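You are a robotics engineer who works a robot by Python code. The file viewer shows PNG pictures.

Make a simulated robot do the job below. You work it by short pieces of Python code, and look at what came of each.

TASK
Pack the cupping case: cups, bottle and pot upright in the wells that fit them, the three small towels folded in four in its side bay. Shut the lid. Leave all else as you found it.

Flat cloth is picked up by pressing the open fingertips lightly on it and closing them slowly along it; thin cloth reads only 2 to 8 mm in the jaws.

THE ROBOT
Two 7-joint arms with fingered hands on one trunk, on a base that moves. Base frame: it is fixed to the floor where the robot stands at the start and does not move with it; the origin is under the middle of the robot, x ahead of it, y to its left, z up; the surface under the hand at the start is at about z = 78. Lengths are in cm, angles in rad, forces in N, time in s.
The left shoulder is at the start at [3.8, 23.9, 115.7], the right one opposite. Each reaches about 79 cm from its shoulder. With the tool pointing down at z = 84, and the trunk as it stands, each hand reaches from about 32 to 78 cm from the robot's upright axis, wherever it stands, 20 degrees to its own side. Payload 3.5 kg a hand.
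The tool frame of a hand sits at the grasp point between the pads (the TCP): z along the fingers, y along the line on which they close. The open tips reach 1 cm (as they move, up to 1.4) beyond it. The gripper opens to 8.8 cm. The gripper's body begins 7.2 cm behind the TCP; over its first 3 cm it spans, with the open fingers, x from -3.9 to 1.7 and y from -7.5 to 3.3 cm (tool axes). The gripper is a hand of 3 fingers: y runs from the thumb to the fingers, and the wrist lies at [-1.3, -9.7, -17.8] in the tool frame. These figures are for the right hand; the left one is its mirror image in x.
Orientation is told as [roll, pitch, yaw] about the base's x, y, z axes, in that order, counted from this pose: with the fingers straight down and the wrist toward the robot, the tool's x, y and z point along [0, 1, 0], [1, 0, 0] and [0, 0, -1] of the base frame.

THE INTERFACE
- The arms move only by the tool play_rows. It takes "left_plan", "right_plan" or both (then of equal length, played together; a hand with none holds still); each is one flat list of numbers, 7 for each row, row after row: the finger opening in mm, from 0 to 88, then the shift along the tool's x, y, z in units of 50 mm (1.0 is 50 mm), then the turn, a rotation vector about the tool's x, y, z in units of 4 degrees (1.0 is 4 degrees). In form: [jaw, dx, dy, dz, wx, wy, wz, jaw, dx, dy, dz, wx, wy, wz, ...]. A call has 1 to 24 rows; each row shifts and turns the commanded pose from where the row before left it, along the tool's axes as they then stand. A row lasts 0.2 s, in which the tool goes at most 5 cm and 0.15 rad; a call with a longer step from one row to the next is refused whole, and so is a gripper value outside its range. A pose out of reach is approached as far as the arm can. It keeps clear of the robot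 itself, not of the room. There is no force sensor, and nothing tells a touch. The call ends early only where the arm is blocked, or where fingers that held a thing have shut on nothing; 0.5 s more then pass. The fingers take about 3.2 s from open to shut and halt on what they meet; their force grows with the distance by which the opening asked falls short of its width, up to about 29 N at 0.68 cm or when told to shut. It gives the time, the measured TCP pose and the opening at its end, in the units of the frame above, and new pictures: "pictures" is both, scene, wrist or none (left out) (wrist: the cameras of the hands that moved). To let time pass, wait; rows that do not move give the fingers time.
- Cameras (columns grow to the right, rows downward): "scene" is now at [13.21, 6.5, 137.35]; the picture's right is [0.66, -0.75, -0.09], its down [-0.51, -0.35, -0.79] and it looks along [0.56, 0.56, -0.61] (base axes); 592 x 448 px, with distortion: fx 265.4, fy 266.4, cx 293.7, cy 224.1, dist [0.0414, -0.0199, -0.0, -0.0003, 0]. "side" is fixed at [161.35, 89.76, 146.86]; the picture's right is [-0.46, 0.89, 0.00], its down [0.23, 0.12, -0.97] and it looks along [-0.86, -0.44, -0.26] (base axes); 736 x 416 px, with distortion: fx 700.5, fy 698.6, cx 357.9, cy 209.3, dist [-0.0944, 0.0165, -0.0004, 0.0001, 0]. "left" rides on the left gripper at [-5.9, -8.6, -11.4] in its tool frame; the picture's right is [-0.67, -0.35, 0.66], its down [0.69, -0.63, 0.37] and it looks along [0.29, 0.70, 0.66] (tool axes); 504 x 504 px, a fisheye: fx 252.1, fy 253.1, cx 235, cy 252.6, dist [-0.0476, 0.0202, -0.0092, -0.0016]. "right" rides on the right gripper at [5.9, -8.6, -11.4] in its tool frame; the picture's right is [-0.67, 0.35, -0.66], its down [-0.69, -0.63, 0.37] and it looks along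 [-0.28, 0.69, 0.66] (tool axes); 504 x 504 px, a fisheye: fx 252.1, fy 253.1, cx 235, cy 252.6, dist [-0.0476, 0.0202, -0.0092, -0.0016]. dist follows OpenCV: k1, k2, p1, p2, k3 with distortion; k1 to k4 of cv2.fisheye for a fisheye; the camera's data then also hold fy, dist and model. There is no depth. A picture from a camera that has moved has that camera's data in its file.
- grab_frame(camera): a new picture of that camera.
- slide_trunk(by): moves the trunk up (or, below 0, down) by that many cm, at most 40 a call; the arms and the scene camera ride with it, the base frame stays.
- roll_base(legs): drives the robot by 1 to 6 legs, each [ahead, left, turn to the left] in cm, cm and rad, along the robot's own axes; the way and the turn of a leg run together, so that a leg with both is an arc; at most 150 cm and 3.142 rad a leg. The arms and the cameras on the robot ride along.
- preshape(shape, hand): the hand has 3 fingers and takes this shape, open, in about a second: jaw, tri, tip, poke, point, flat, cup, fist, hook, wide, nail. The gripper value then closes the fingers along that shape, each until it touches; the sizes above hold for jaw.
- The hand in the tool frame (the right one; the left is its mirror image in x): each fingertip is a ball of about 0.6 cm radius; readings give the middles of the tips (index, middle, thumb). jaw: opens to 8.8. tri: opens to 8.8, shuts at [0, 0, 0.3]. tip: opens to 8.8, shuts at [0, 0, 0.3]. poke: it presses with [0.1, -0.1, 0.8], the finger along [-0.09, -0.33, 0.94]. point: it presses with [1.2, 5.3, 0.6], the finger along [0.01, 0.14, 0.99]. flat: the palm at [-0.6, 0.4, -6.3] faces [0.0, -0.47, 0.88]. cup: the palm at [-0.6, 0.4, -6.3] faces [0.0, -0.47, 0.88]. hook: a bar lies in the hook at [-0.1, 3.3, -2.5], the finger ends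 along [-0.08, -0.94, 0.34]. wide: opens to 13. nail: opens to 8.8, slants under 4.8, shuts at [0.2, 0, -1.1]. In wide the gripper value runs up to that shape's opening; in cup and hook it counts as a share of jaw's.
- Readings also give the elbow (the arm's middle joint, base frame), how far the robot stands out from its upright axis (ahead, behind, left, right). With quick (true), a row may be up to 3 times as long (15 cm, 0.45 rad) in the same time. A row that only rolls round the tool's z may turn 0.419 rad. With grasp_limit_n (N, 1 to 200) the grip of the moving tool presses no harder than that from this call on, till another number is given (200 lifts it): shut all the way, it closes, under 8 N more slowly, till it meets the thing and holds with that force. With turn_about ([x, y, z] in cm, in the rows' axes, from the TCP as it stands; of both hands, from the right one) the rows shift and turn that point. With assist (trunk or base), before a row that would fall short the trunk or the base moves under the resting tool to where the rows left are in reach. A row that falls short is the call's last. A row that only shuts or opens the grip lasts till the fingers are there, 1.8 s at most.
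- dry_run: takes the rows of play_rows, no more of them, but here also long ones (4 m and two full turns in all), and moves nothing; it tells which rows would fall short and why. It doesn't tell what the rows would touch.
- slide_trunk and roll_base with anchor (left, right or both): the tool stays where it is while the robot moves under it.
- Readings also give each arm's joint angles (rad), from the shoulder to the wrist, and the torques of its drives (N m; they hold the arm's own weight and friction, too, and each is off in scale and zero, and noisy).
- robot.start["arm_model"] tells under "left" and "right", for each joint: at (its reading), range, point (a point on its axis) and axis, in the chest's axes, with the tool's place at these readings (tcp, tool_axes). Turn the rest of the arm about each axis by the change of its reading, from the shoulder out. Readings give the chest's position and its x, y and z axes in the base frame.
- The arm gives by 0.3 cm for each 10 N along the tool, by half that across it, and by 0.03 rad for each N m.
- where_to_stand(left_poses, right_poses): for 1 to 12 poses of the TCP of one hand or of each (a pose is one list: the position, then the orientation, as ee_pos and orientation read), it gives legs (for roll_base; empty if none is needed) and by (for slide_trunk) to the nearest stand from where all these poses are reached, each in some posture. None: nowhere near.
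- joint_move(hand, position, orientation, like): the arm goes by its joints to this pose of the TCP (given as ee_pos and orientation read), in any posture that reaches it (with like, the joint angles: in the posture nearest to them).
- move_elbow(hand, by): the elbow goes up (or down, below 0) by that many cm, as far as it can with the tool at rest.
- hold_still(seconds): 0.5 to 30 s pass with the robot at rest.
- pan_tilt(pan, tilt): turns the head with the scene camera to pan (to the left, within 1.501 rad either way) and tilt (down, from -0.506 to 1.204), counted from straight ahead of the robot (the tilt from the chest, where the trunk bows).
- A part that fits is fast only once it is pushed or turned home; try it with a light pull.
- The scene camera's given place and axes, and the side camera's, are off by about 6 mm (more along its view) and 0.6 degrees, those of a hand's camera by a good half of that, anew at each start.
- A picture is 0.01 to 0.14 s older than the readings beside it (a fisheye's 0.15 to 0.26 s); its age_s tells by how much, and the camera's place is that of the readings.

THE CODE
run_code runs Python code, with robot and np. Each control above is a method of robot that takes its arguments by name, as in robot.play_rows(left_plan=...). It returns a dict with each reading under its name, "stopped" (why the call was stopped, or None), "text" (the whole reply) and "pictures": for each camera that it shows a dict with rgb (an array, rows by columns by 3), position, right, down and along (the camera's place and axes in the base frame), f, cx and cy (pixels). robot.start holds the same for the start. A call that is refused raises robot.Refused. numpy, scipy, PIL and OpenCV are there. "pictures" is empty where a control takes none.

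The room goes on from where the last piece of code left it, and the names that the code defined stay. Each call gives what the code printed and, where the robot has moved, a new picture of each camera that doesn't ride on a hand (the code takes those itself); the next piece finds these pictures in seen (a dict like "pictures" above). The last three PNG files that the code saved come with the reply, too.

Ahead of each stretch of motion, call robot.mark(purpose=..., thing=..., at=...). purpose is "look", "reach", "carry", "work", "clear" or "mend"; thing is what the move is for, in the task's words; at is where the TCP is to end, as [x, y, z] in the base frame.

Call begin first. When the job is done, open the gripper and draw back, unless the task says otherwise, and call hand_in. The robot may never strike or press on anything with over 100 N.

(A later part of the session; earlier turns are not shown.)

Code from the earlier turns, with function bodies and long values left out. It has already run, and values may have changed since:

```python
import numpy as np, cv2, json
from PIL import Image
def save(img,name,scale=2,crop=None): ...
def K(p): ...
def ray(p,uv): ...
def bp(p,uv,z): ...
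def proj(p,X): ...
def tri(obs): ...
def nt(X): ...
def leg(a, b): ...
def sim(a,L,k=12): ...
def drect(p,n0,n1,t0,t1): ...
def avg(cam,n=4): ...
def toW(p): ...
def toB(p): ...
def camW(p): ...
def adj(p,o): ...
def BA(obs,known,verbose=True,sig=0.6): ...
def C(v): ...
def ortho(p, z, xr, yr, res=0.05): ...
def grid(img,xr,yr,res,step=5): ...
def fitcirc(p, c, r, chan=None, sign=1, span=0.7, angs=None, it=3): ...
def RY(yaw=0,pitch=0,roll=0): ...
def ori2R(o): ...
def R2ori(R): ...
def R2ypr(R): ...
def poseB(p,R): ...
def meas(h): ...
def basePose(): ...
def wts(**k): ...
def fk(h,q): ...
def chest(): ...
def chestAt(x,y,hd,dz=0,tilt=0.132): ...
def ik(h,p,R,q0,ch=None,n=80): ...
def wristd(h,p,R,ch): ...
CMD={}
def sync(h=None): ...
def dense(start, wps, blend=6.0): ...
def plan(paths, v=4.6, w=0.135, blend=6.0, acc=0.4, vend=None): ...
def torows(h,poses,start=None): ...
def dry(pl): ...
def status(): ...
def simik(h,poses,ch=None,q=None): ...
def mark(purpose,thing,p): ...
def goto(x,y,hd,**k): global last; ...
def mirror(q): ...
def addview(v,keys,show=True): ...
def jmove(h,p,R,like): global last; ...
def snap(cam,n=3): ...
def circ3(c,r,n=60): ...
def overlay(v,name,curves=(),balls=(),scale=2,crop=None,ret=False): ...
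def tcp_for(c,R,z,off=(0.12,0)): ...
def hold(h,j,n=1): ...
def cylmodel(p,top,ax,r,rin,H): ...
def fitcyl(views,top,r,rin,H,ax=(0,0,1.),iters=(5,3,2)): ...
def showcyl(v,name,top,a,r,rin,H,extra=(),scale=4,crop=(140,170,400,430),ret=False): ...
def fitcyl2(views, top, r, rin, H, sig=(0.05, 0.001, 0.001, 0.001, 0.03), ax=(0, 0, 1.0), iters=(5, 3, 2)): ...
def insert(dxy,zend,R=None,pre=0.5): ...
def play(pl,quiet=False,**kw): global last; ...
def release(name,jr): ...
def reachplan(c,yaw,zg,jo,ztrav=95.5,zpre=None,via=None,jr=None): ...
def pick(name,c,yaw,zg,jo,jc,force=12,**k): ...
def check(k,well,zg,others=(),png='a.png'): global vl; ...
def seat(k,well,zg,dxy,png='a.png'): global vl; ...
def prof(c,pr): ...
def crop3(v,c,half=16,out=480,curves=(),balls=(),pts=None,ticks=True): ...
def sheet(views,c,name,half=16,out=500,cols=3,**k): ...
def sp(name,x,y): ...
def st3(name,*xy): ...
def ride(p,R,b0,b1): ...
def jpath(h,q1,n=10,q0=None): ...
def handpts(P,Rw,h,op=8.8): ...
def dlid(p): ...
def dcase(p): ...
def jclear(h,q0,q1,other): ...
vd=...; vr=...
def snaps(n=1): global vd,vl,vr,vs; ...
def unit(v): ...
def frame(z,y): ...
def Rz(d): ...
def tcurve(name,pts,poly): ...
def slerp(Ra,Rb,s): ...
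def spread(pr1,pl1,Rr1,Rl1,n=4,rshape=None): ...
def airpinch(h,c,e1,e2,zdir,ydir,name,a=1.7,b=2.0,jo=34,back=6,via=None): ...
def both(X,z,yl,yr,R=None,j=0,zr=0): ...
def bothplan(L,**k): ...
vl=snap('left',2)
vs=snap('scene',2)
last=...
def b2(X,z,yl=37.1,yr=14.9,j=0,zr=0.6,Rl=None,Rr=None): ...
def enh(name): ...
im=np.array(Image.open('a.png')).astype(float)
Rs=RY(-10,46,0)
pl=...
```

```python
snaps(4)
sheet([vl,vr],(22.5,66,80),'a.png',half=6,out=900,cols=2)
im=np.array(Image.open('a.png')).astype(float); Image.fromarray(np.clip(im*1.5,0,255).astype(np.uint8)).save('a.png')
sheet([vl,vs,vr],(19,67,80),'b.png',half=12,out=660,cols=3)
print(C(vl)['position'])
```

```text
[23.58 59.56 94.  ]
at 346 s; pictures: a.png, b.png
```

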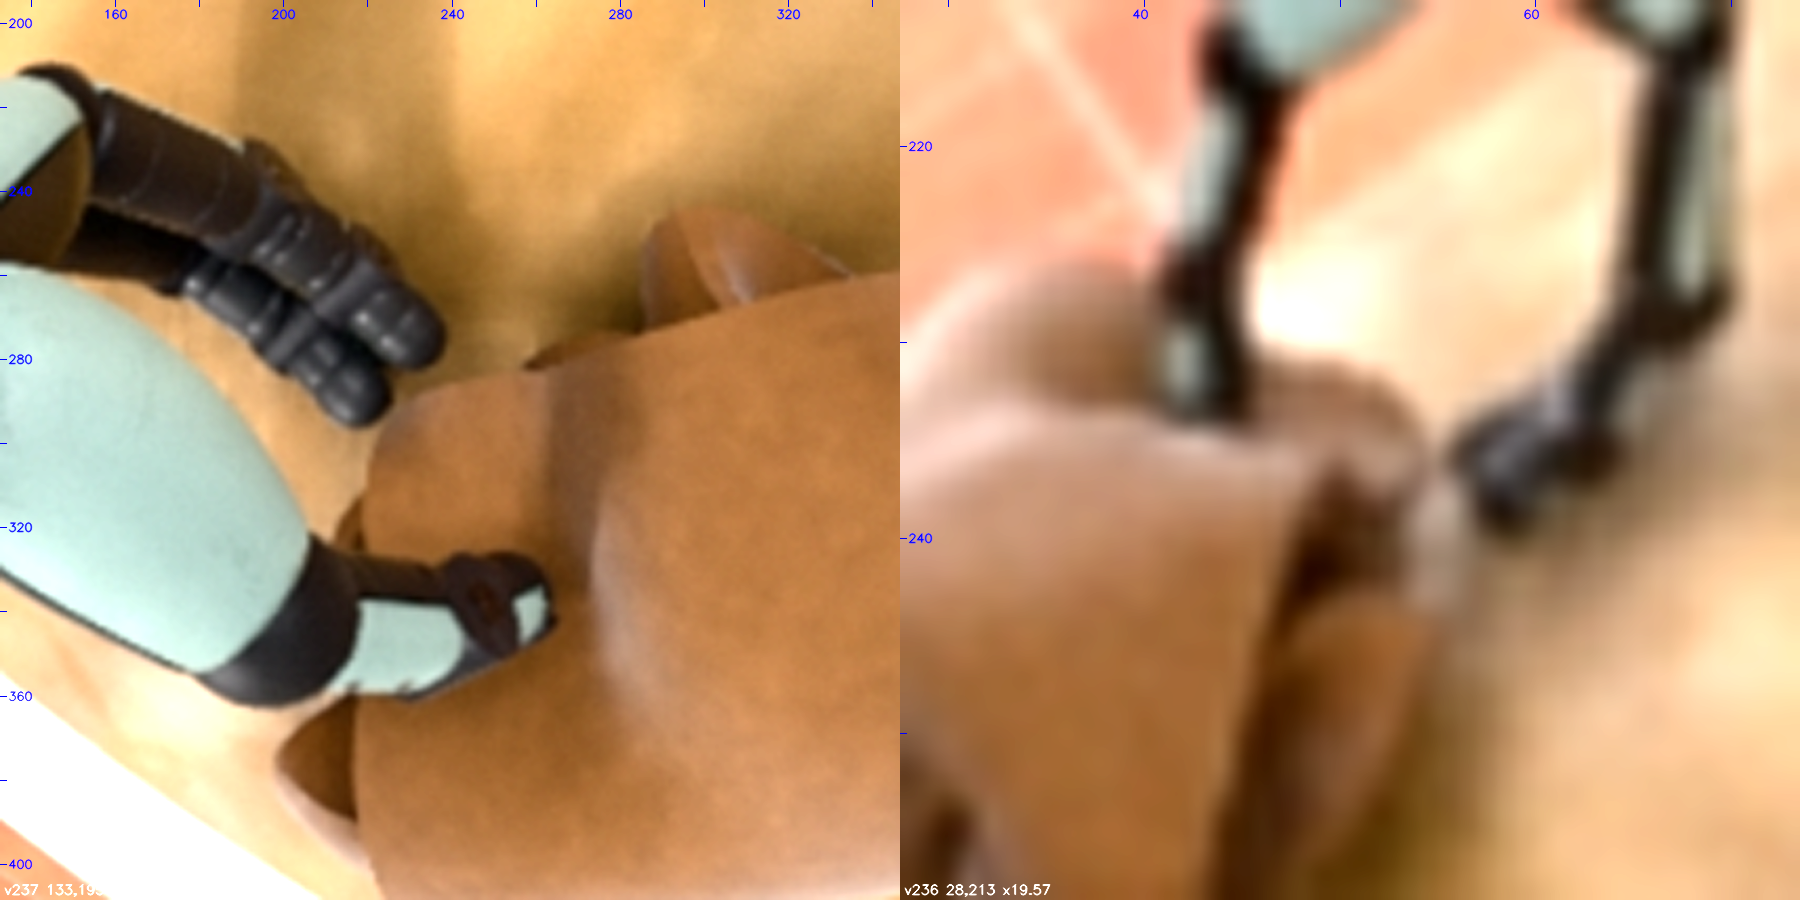

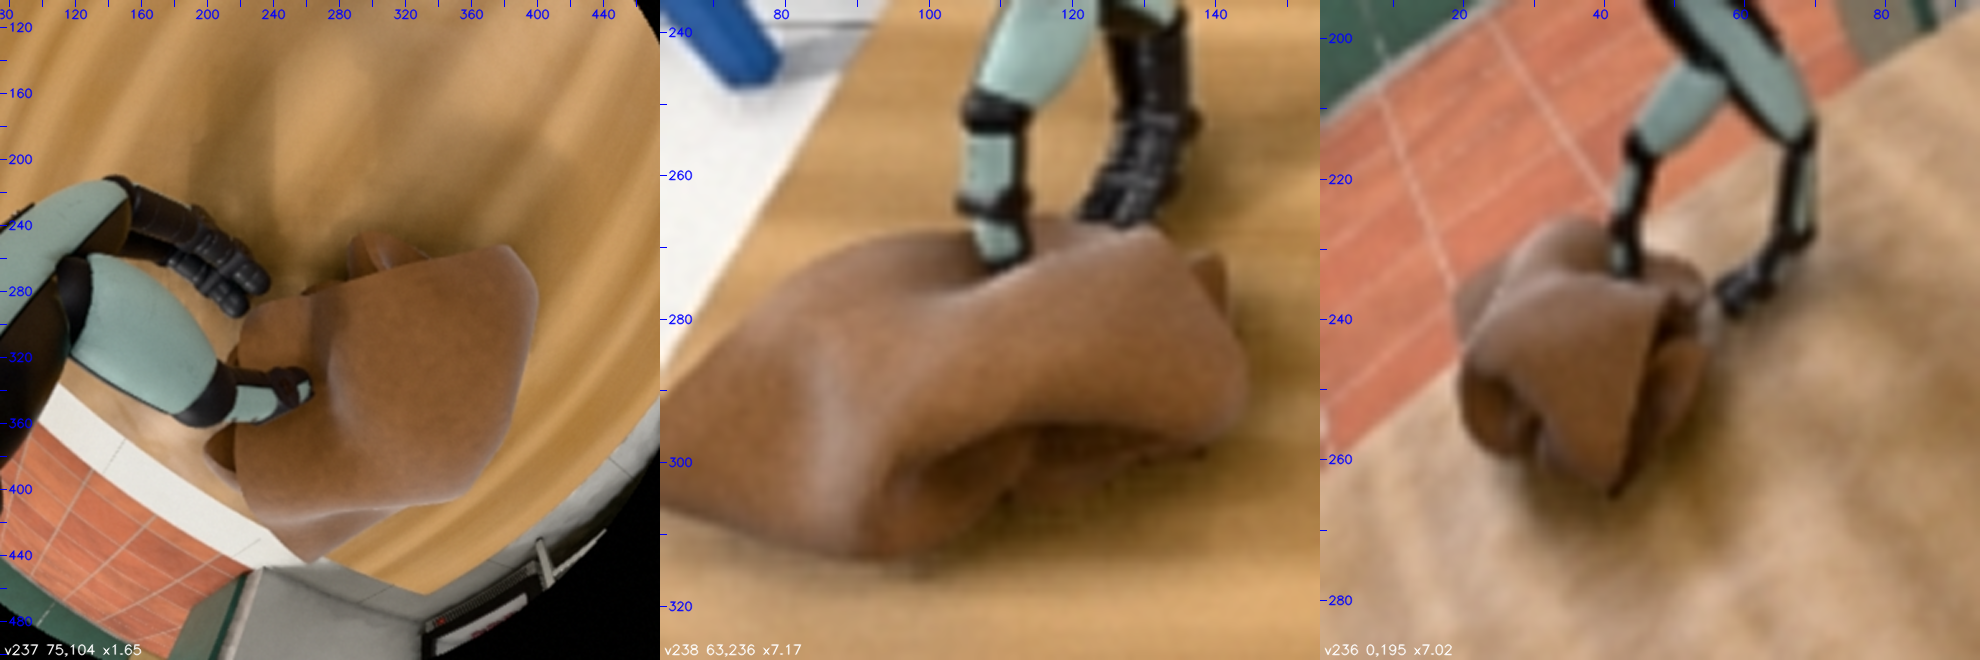

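```python
st3('a.png',(385,420),(1400,480))
print('edge2');tcurve('a.png',[(420,392),(470,380),(540,372),(600,352),(700,318),(800,290)],[(1410,480),(1375,485),(1345,455),(1320,460),(1295,520),(1260,620),(1240,750),(1220,880)])
print('edge1');tcurve('a.png',[(372,450),(364,500),(362,540),(356,720)],[(1420,460),(1405,410),(1370,375),(1320,358),(1260,352),(1150,290),(1080,262)])
for q in [(527,365),(580,335),(640,335),(345,520)]:
    print(q,[bp(*sp('a.png',*q),z) for z in (78.3,79.3)])
```

```text
[23.16 66.61 79.26] [0.4, 0.4]
edge2
(420, 392) [23.1  65.72 79.64] [0.29, 0.29] [1410.  480.]
(470, 380) [22.83 64.92 80.06] [0.09, 0.09] [1410.  480.]
(540, 372) [22.27 63.97 80.76] [0.0, 0.0] [1382.  484.]
(600, 352) [21.94 62.97 81.83] [0.0, 0.0] [1349.  459.]
(700, 318) [21.37 61.78 82.57] [0.0, 0.0] [1315.  471.]
(800, 290) [20.62 60.87 82.5 ] [0.0, 0.0] [1290.  535.]
edge1
(372, 450) [23.37 66.7  80.09] [0.09, 0.09] [1405.  411.]
(364, 500) [23.13 67.25 80.45] [0.0, 0.0] [1377.  382.]
(362, 540) [22.82 67.64 80.77] [0.0, 0.0] [1343.  366.]
(356, 720) [21.3  69.69 81.82] [0.0, 0.0] [1194.  315.]
(527, 365) [array([22.26, 64.82, 78.3 ]), array([22.34, 64.49, 79.3 ])]
(580, 335) [array([21.87, 63.93, 78.3 ]), array([21.98, 63.65, 79.3 ])]
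(640, 335) [array([21.13, 63.37, 78.3 ]), array([21.28, 63.13, 79.3 ])]
(345, 520) [array([23.12, 69.02, 78.3 ]), array([23.15, 68.41, 79.3 ])]
at 346 s; pictures: none, as the robot has not moved
```

```python
p0=np.array((22.8,66.0,80.5)); p1=np.array((23.25,66.0,80.08)); p2=np.array((23.7,66.05,80.55))
rows=[(p0+(p1-p0)*s,Rs,34-12*s) for s in (.33,.67,1)]+[(p1+(p2-p1)*s,Rs,22-22*s) for s in (.17,.33,.5,.67,.83,1)]+[(p2,Rs,0)]
mark('reach','brown towel',p2); play({'left':rows},grasp_limit_n=14)
print(last['left_fingertips'])
robot.grab_frame(camera='left'); snaps(3)
sheet([vl,vr],(23,66,80),'a.png',half=6,out=900,cols=2)
im=np.array(Image.open('a.png')).astype(float); Image.fromarray(np.clip(im*1.5,0,255).astype(np.uint8)).save('a.png')
```

```text
left [23.67 65.96 80.49] [-9.92 45.78 -0.11] open 0.82 err [-0.03 -0.09 -0.06] 0.29 q [ 1.19  1.06 -1.37  1.09  2.1  -1.58  0.55] t 348.5
[[-0.53, 0.76, 0.38], [0.93, 0.69, 0.18], [-0.14, -0.46, -0.01]]
at 349 s; pictures: scene, side, a.png
```

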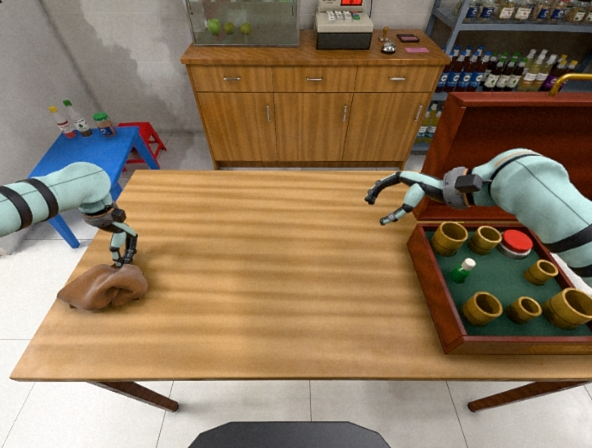

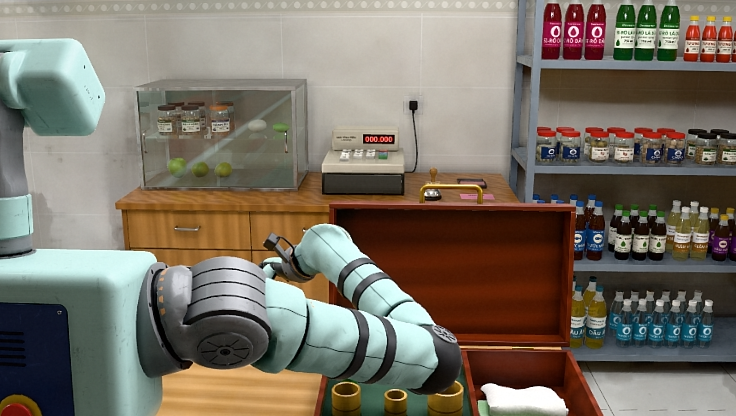

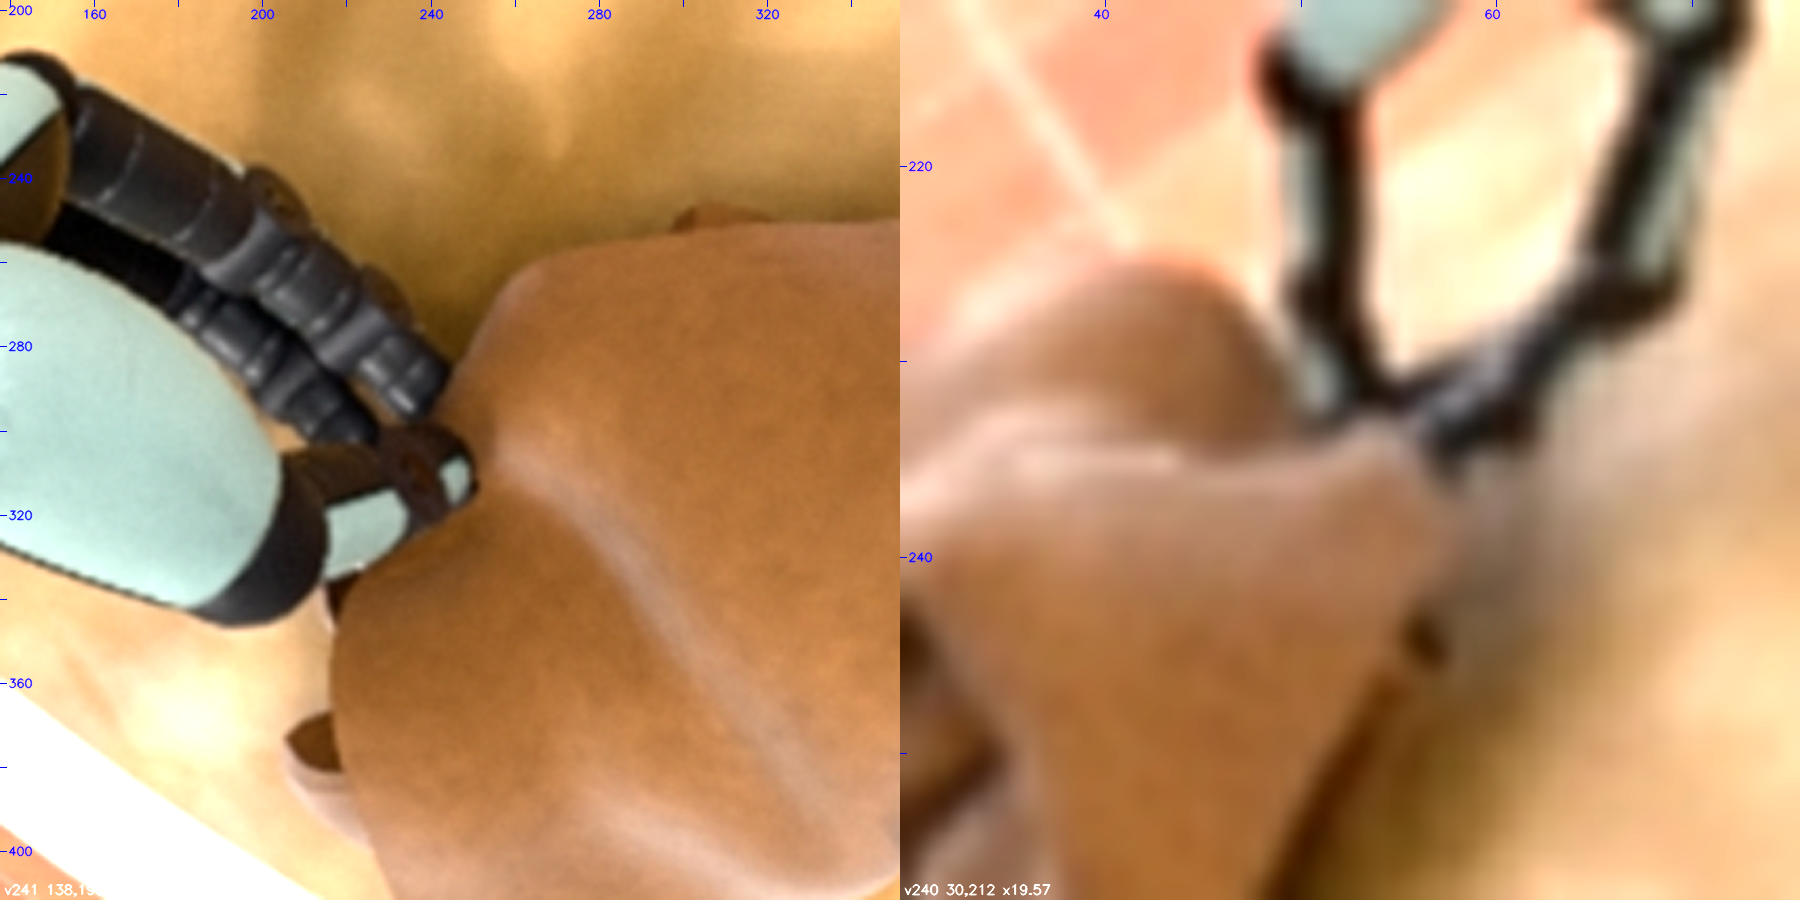

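```python
pl=plan({'left':[((24.2,65.3,85),RY(-10,38),0)]},v=1.5)
mark('carry','brown towel',(24,32,113)); play(pl)
print(last['left_fingertips'])
robot.grab_frame(camera='left'); snaps(2)
sheet([vl,vr,vs],(23,66,82),'a.png',half=8,out=660,cols=3)
im=np.array(Image.open('a.png')).astype(float); Image.fromarray(np.clip(im*1.4,0,255).astype(np.uint8)).save('a.png')
```

```text
left [24.12 65.2  84.95] [-10.09  37.99  -0.11] open 0.59 err [-0.08 -0.1  -0.05] 0.09 q [ 1.24  1.22 -1.36  1.33  2.06 -1.48  0.61] t 349.9
[[-0.53, 0.76, 0.38], [1.03, 0.58, 0.21], [-0.17, -0.53, 0.15]]
at 350 s; pictures: scene, side, a.png
```

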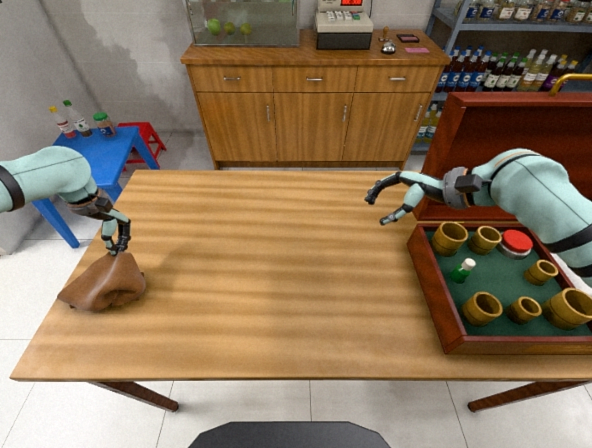

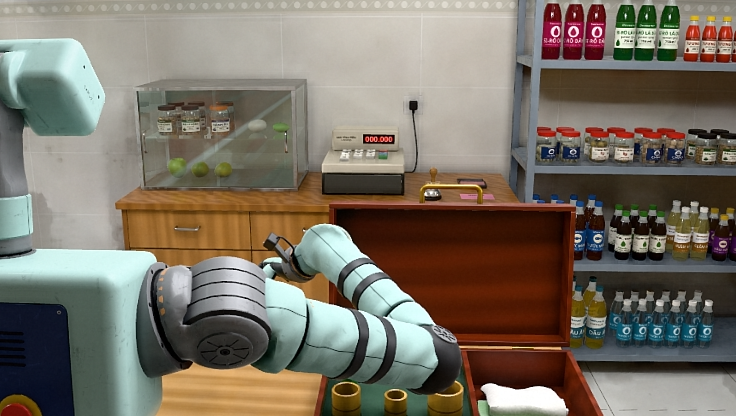

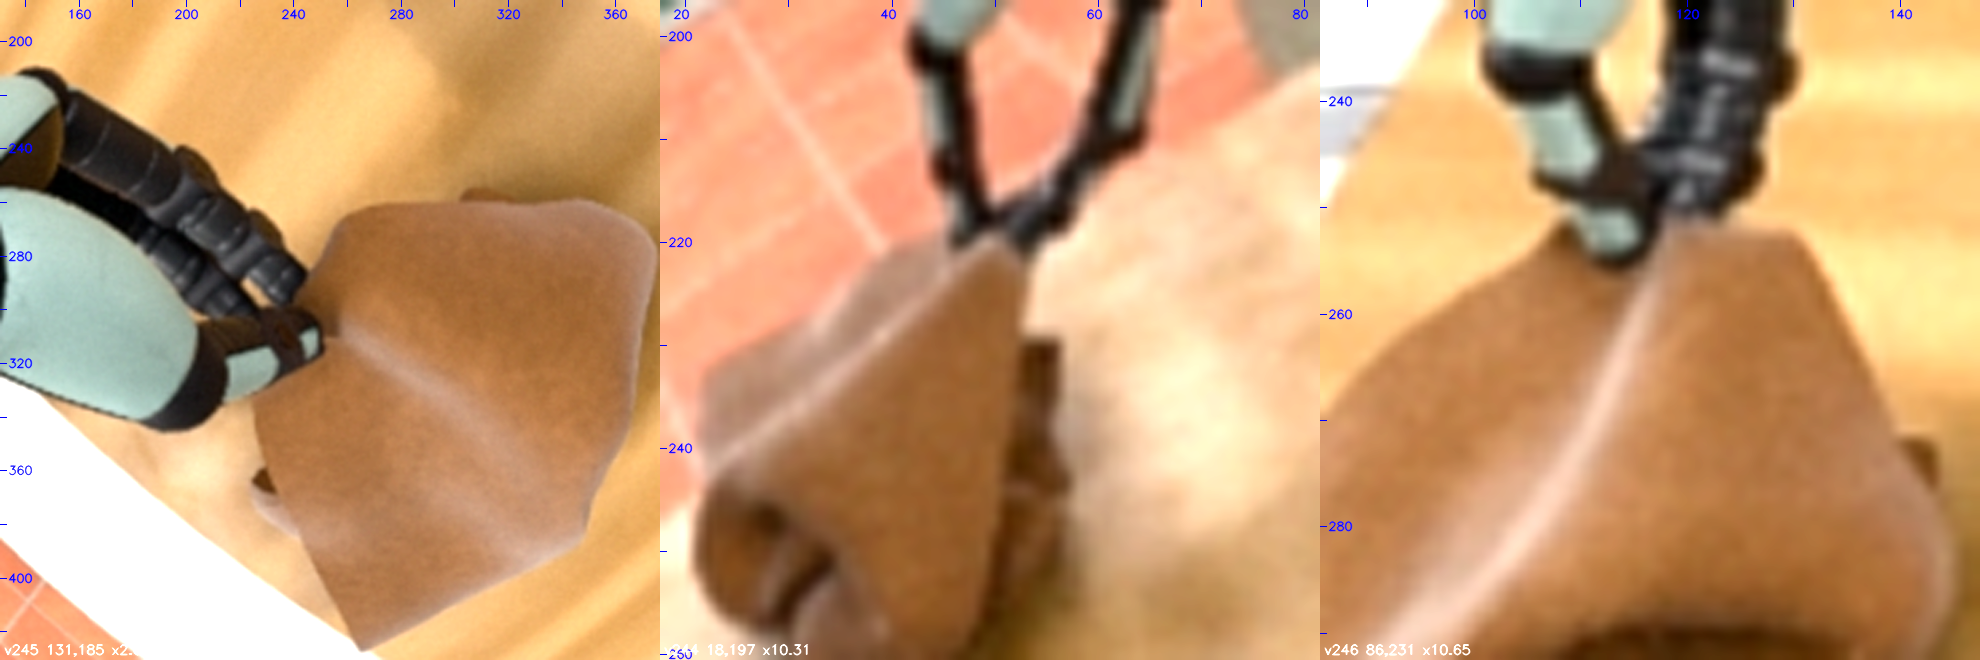

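```python
pl=plan({'left':[((25.5,59,94),RY(-8,25),0),((25.5,44,108),RY(-3,8),0),((24,32,113.5),RY(0,0),0)]},v=[2.5,3,2.5],blend=8,acc=0.25)
if 'every row' in dry(pl)['text']:
    ok=play(pl)
    last=robot.hold_still(seconds=1.0); print(last['left_fingertips'],last['left_opening'])
    robot.grab_frame(camera='right'); vs_=snaps(1)
    sheet([vr,vl,vs],(24,32,97),'a.png',half=22,out=660)
    sheet([vr,vl,vs],(24,32,109),'b.png',half=7,out=660)
```

```text
dry: 18 rows every row is in reach
left fingertips at the last pose, as now bent (base frame): [[76.3, -0.8, 113.2], [77.1, -2.1, 113.3], [77.6, -0.6, 113.4]]
left [ 23.98  31.95 113.45] [-0.29  0.11 -0.  ] open 0.59 err [-0.02 -0.05 -0.05] 0.31 q [ 2.    0.95 -1.33  1.92  1.92 -1.77  1.98] t 354.5
[[-0.53, 0.76, 0.38], [0.92, 0.59, 0.18], [-0.17, -0.53, 0.15]] 0.59
at 357 s; pictures: scene, side, a.png, b.png
```

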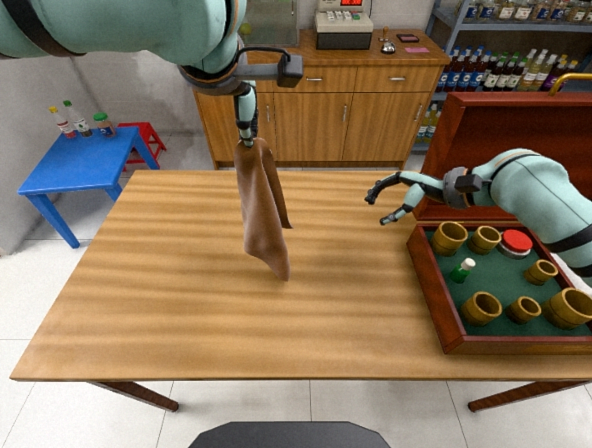

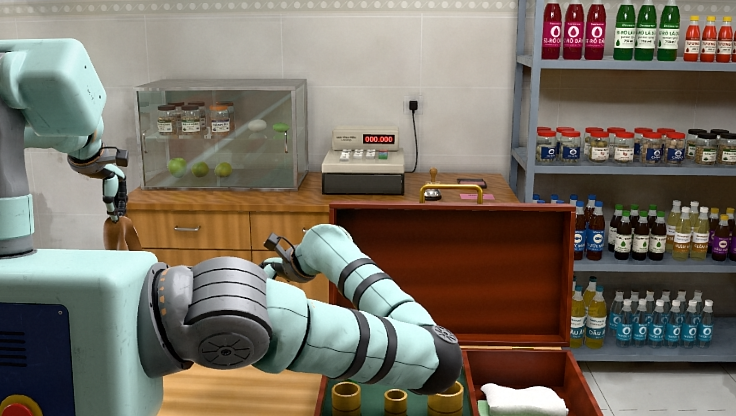

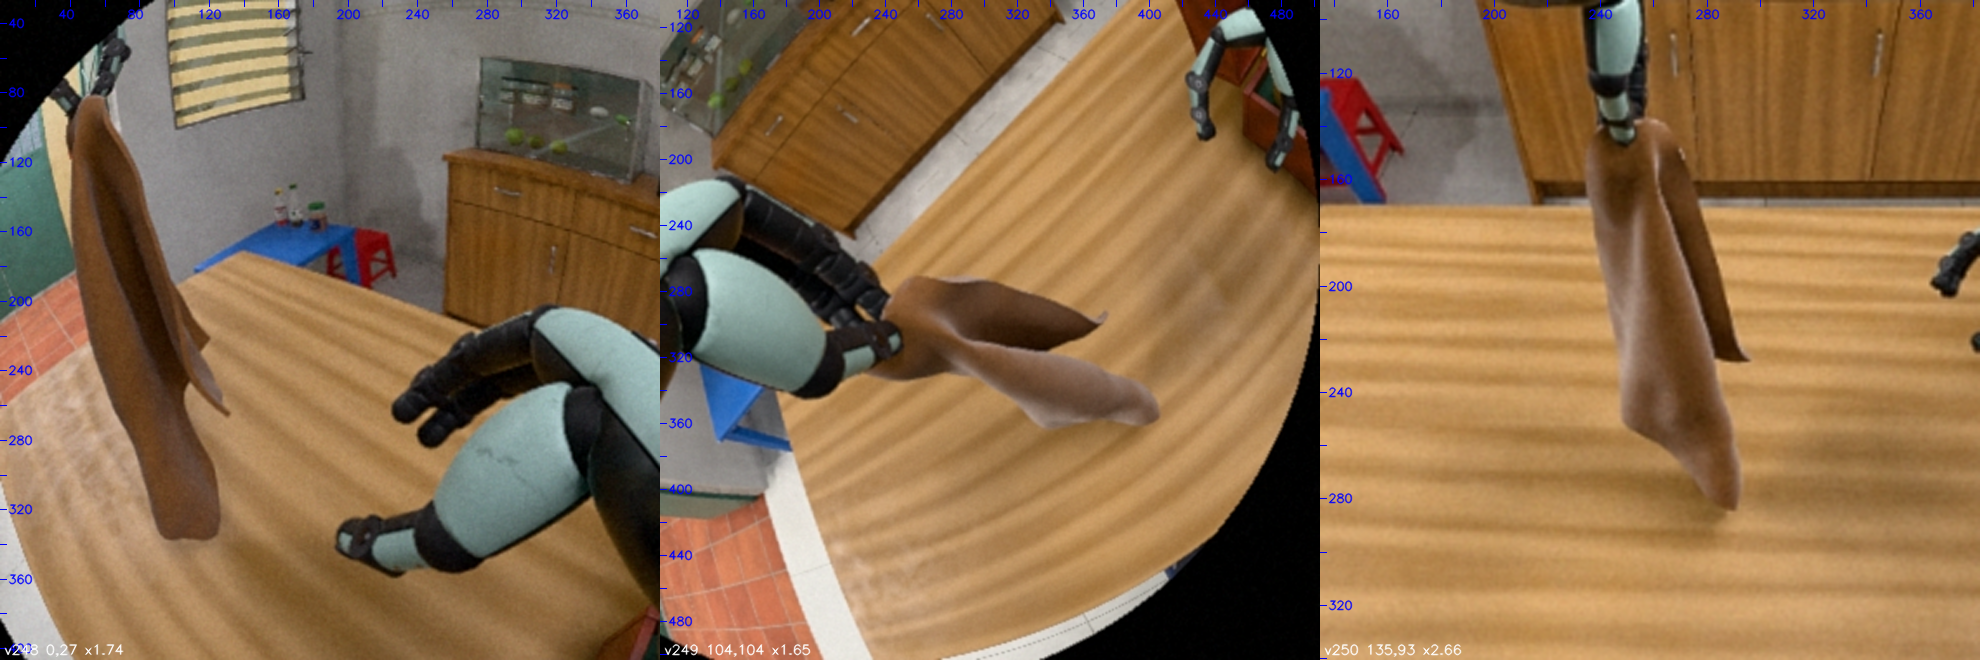

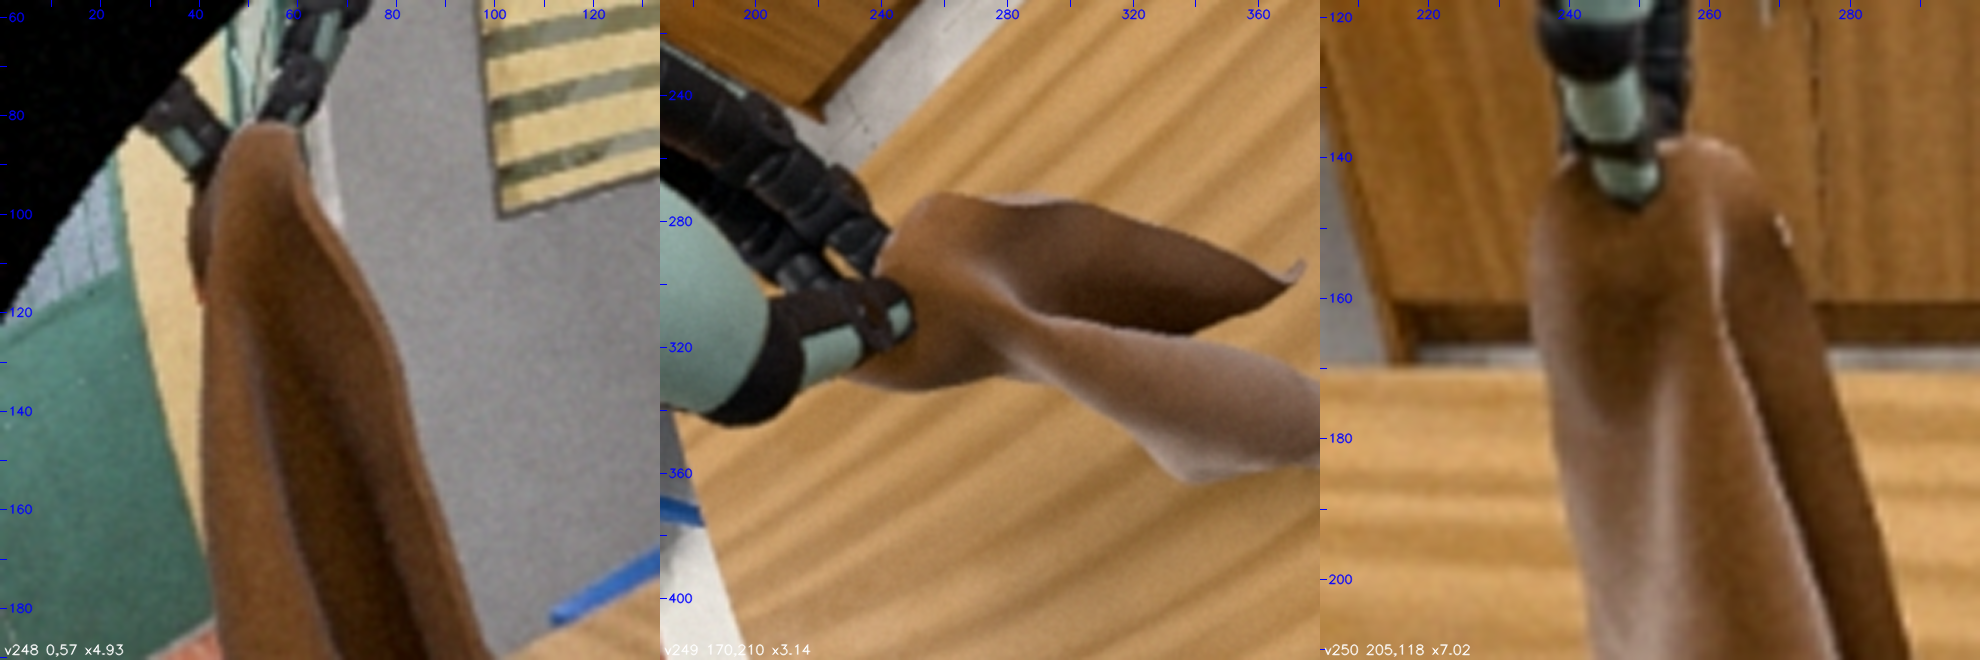

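```python
snaps(2)
sheet([vr,vl,vs],(25,27,94),'a.png',half=9,out=660)
im=np.array(Image.open('a.png')).astype(float); Image.fromarray(np.clip(im*1.4,0,255).astype(np.uint8)).save('a.png')
sheet([vr,vl,vs],(24,32,97),'b.png',half=22,out=660)
```

```text
at 358 s; pictures: a.png, b.png
```

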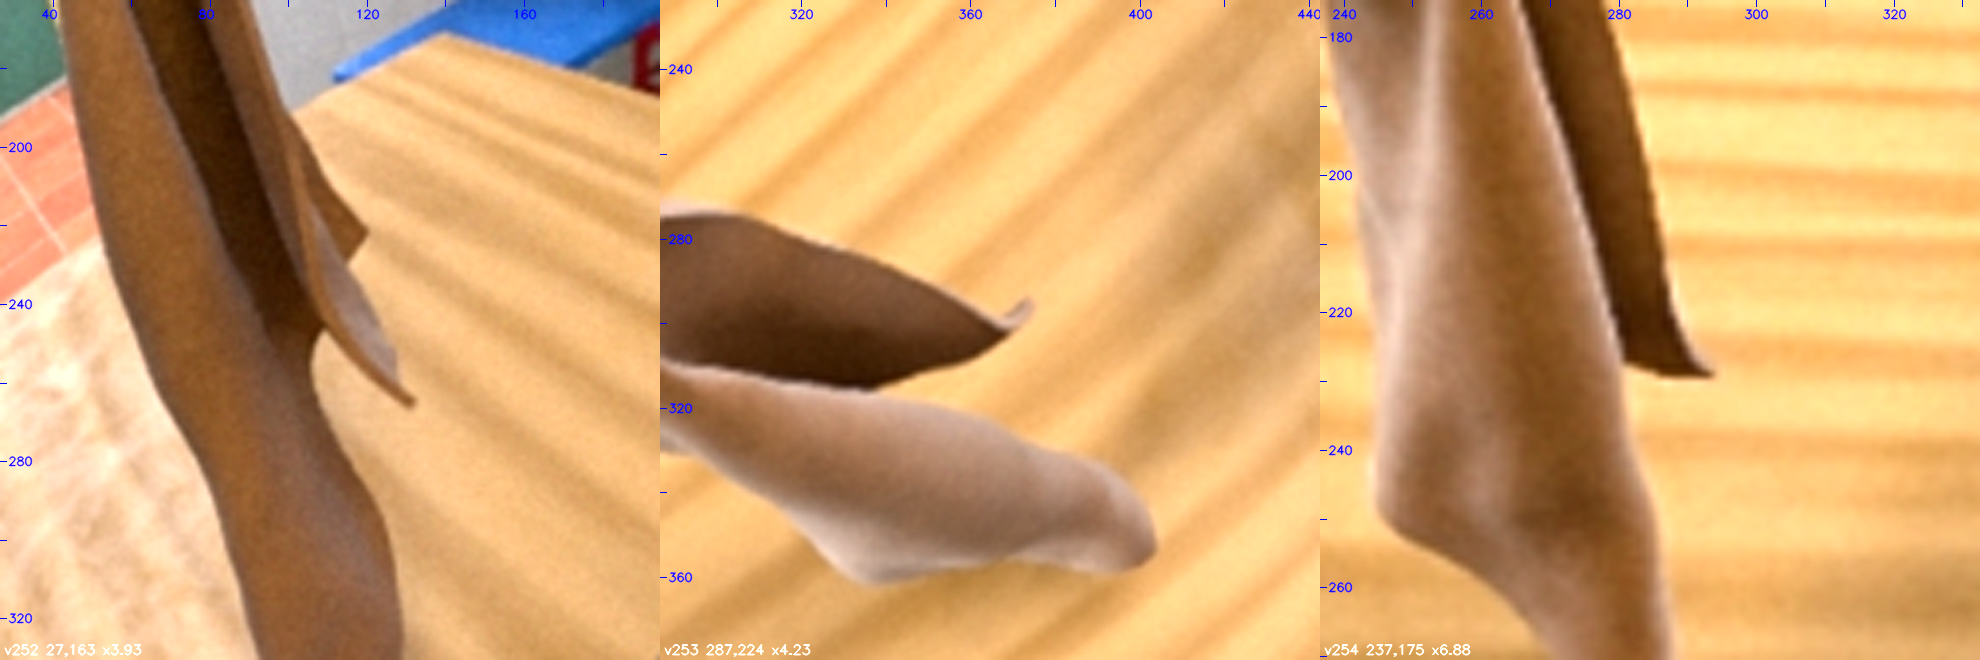

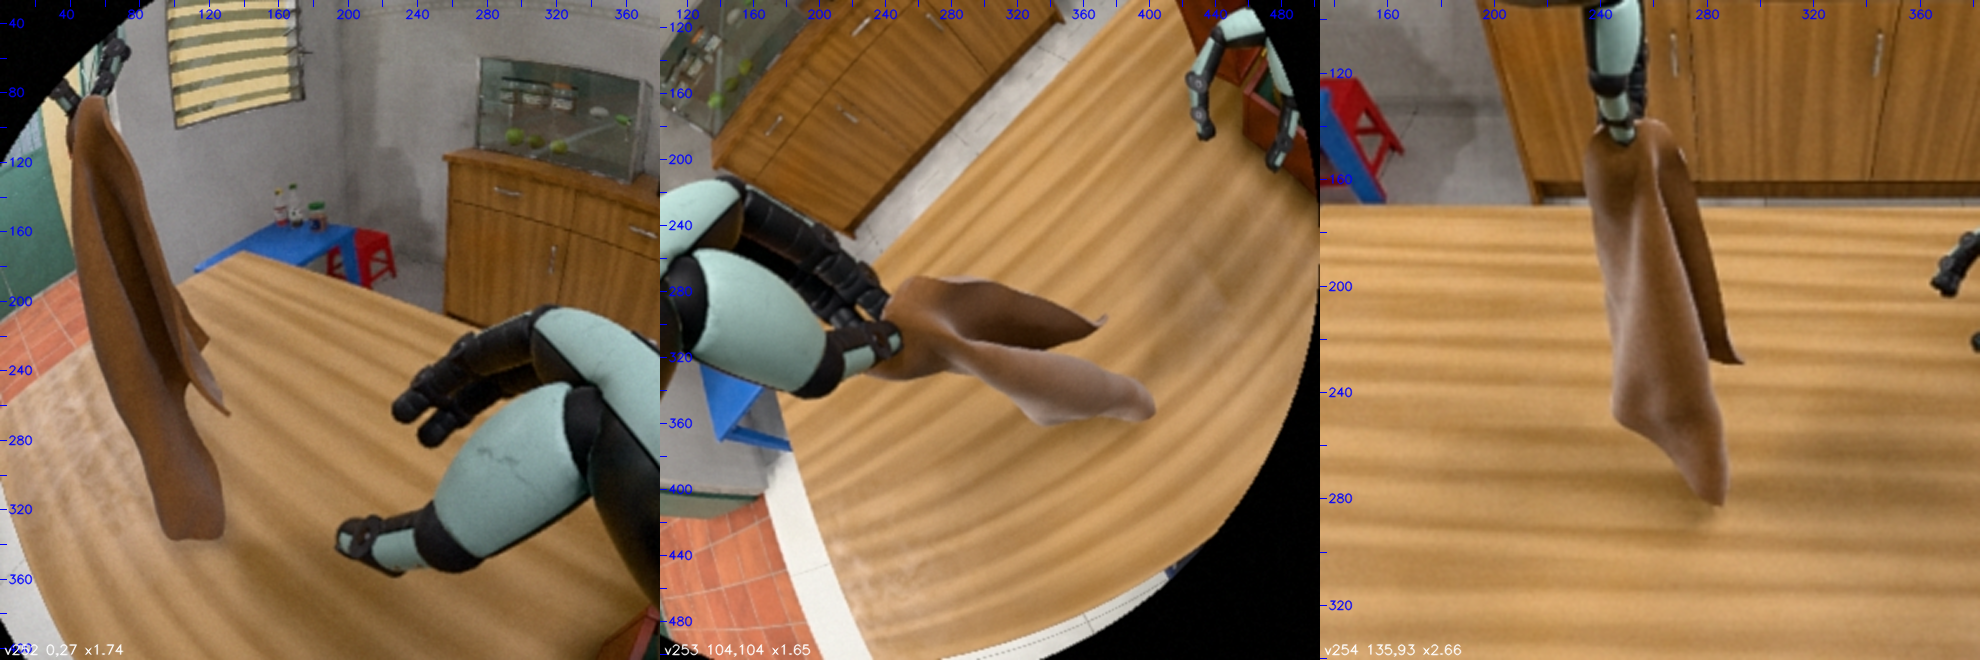

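```python
cA=st3('a.png',(413,404),(1031,301),(1714,374))
print('edge');E=tcurve('a.png',[(1700,357),(1685,335),(1668,290),(1655,200),(1640,120)],[(413,404),(370,370),(335,330),(315,285),(303,200),(285,120),(265,50)])
print('hem');H=tcurve('a.png',[(1690,377),(1660,376),(1630,366)],[(1031,303),(1015,330),(985,350),(940,368),(880,388)])
print('hem2');H2=tcurve('a.png',[(397,365),(385,330),(365,290),(350,262)],[(1031,303),(1015,330),(985,350),(940,368),(880,388)])
st3('b.png',(195,538),(1152,412),(1722,502))
```

```text
[25.88 25.44 91.2 ] [0.08, 0.08, 0.07]
edge
(1700, 357) [25.36 25.8  92.6 ] [0.0, 0.0] [379. 377.]
(1685, 335) [24.91 26.24 94.14] [0.0, 0.0] [344. 340.]
(1668, 290) [24.89 26.71 96.16] [0.01, 0.01] [314. 279.]
(1655, 200) [25.56 27.03 99.11] [0.0, 0.0] [297. 174.]
(1640, 120) [ 25.82  27.38 101.83] [0.0, 0.0] [273.  77.]
hem
(1690, 377) [25.53 26.12 91.44] [0.0, 0.0] [1021.  320.]
(1660, 376) [25.49 27.04 91.52] [0.0, 0.0] [1000.  340.]
(1630, 366) [25.64 27.95 91.81] [0.0, 0.0] [974. 355.]
hem2
(397, 365) [28.38 31.62 87.64] [0.01, 0.01] [880. 388.]
(385, 330) [28.01 31.3  89.54] [0.28, 0.28] [880. 388.]
(365, 290) [27.45 30.93 91.75] [0.48, 0.48] [880. 388.]
(350, 262) [27.05 30.68 93.21] [0.59, 0.59] [880. 388.]
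[18.42 27.27 81.49] [0.66, 0.93, 0.31]
at 358 s; pictures: none, as the robot has not moved
```

```python
Rg=RY(0,0,62); pg=np.array((25.25,27.45,93.2))
pl=plan({'right':[(pg-5.5*Rg[:,2],Rg,36),(pg,Rg,31)]},v=[4,2.2],blend=3)
if 'every row' in dry(pl)['text']:
    pl['right']+=[(pg,Rg,0)]
    mark('reach','brown towel',pg); play(pl,grasp_limit_n=14); print(last['right_fingertips'])
    robot.grab_frame(camera='right'); snaps(1)
    sheet([vr,vl,vs],(25,27,94),'a.png',half=7,out=660)
    im=np.array(Image.open('a.png')).astype(float); Image.fromarray(np.clip(im*1.4,0,255).astype(np.uint8)).save('a.png')
```

```text
dry: 8 rows every row is in reach
right fingertips at the last pose, as now bent (base frame): [[71.8, 1.1, 93.5], [71.6, 1.7, 92.1], [76.9, 3.5, 93.0]]
right [25.28 27.36 93.19] [-0.17  0.   61.99] open 0.0 err [ 0.03 -0.09 -0.01] 0.17 q [ 0.56  0.45 -0.51  1.92  0.92 -0.94  1.49] t 361.9
[[0.67, 0.24, 0.32], [-0.78, 0.29, 0.39], [0.22, -1.06, 0.33]]
at 363 s; pictures: scene, side, a.png
```

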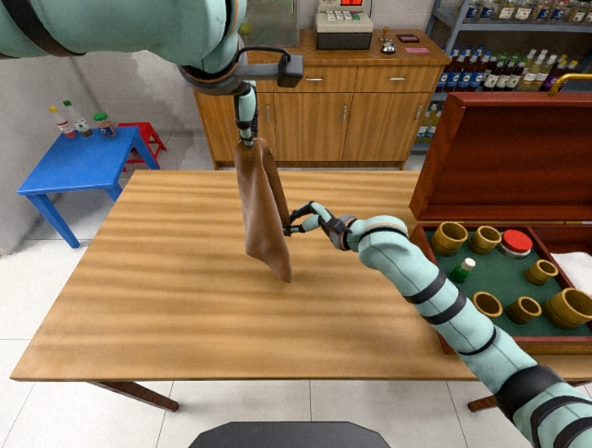

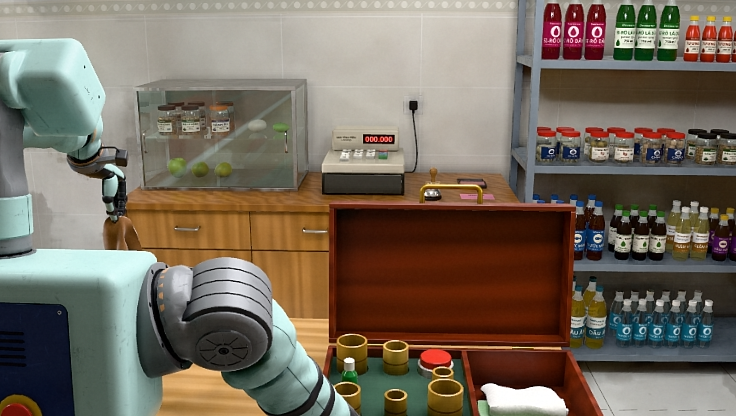

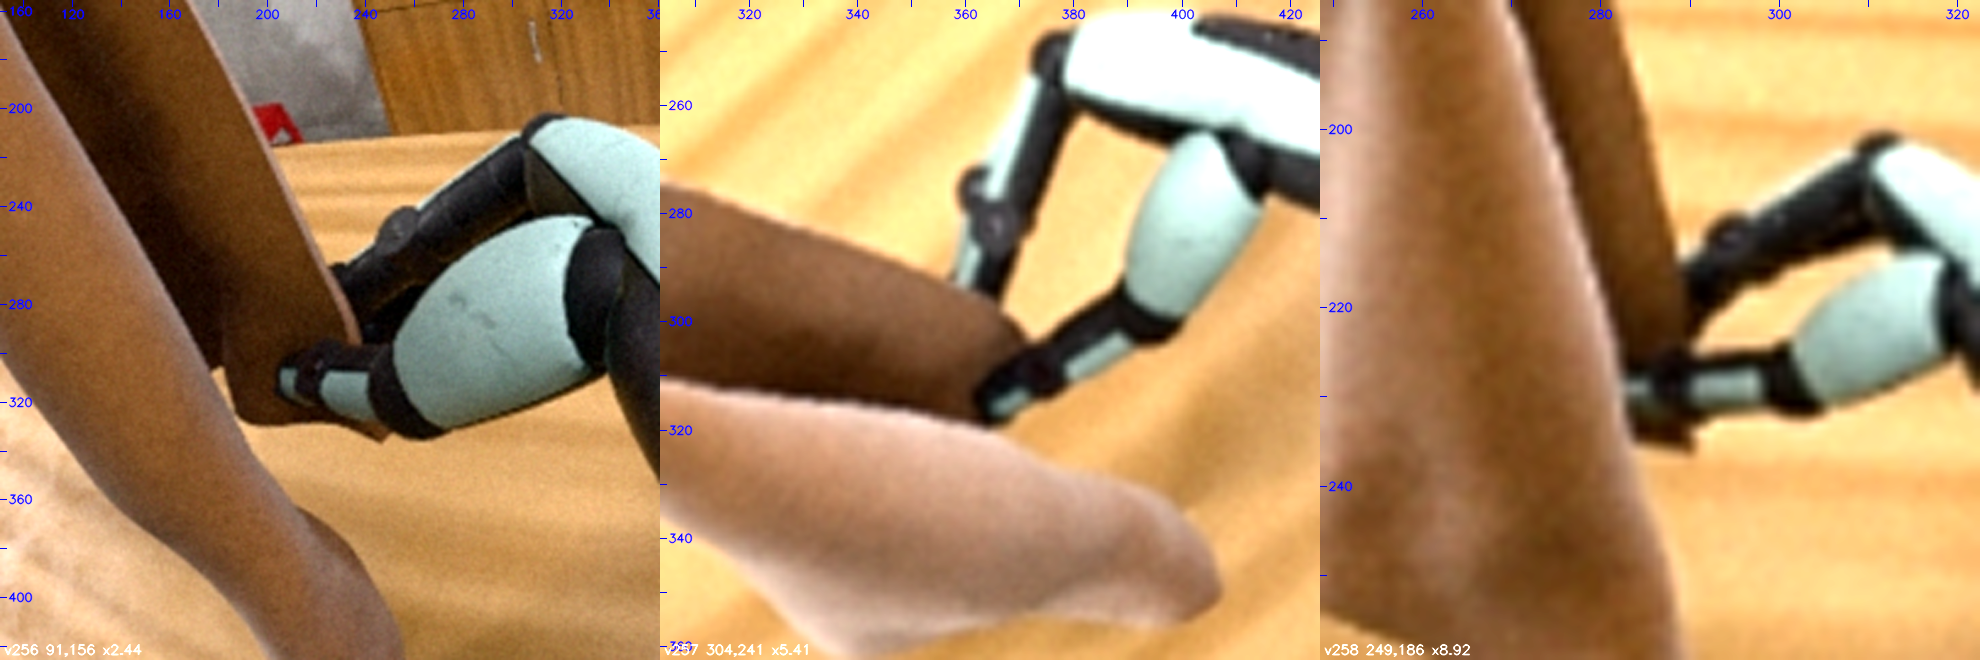

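```python
d0=np.linalg.norm(CMD['left'][0]-CMD['right'][0]); print(d0)
RL,RR=RY(0,0,-30),RY(0,0,0)
W_=spread(np.array([31,15.5,106.5]),np.array([31,36.7,106.5]),RR,RL,4)
pl=plan(W_,v=2.6,blend=5,acc=0.25)
if 'every row' in dry(pl)['text']:
    mark('work','brown towel',(31,26,106.5)); play(pl)
    last=robot.hold_still(seconds=0.6); print(last['left_fingertips'],last['right_fingertips'])
    robot.grab_frame(camera='right'); snaps(1)
    sheet([vr,vl,vs],(31,26,97),'a.png',half=18,out=660)
    sheet([vr,vl,vs,vd],(31,36.5,105.5),'b.png',half=5,out=490,cols=4)
    sheet([vr,vl,vs,vd],(31,15.5,105.5),'c.png',half=5,out=490,cols=4)
    status()
```

```text
20.84118518702811
dry: 16 rows every row is in reach
left fingertips at the last pose, as now bent (base frame): [[71.8, -7.9, 106.5], [72.4, -8.9, 105.8], [73.1, -7.7, 106.5]]
right fingertips at the last pose, as now bent (base frame): [[64.3, 10.6, 106.2], [63.6, 11.8, 106.1], [65.3, 11.6, 106.2]]
right [ 31.01  15.45 106.44] [-0.17  0.   -0.17] open 0.0 err [ 0.01 -0.05 -0.06] 0.25 q [ 1.37  0.75 -0.74  1.78  1.61 -2.15  1.8 ] t 368.6
left [ 31.02  36.58 106.52] [ -0.     0.   -29.91] open 0.59 err [ 0.02 -0.12  0.02] 0.09 q [ 1.48  1.15 -1.11  1.87  1.55 -1.09  1.64] t 368.6
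[[-0.53, 0.76, 0.38], [0.92, 0.59, 0.18], [-0.17, -0.53, 0.15]] [[0.67, 0.24, 0.32], [-0.68, 0.26, 0.4], [0.22, -1.06, 0.33]]
left [ 30.95  36.63 106.46] [ -0.     0.   -29.91] open 0.59 err [-0.05 -0.07 -0.04] 0.09 q [ 1.48  1.15 -1.11  1.87  1.55 -1.08  1.64] elbow [  3.9   69.72 119.3 ]
right [ 31.02  15.46 106.44] [-0.17  0.   -0.17] open 0.0 err [ 0.02 -0.04 -0.06] 0.25 q [ 1.37  0.75 -0.74  1.78  1.61 -2.15  1.8 ] elbow [  9.65  -9.48 112.8 ]
t 369.3 stopped None
at 370 s; pictures: scene, side, a.png, b.png, c.png
```

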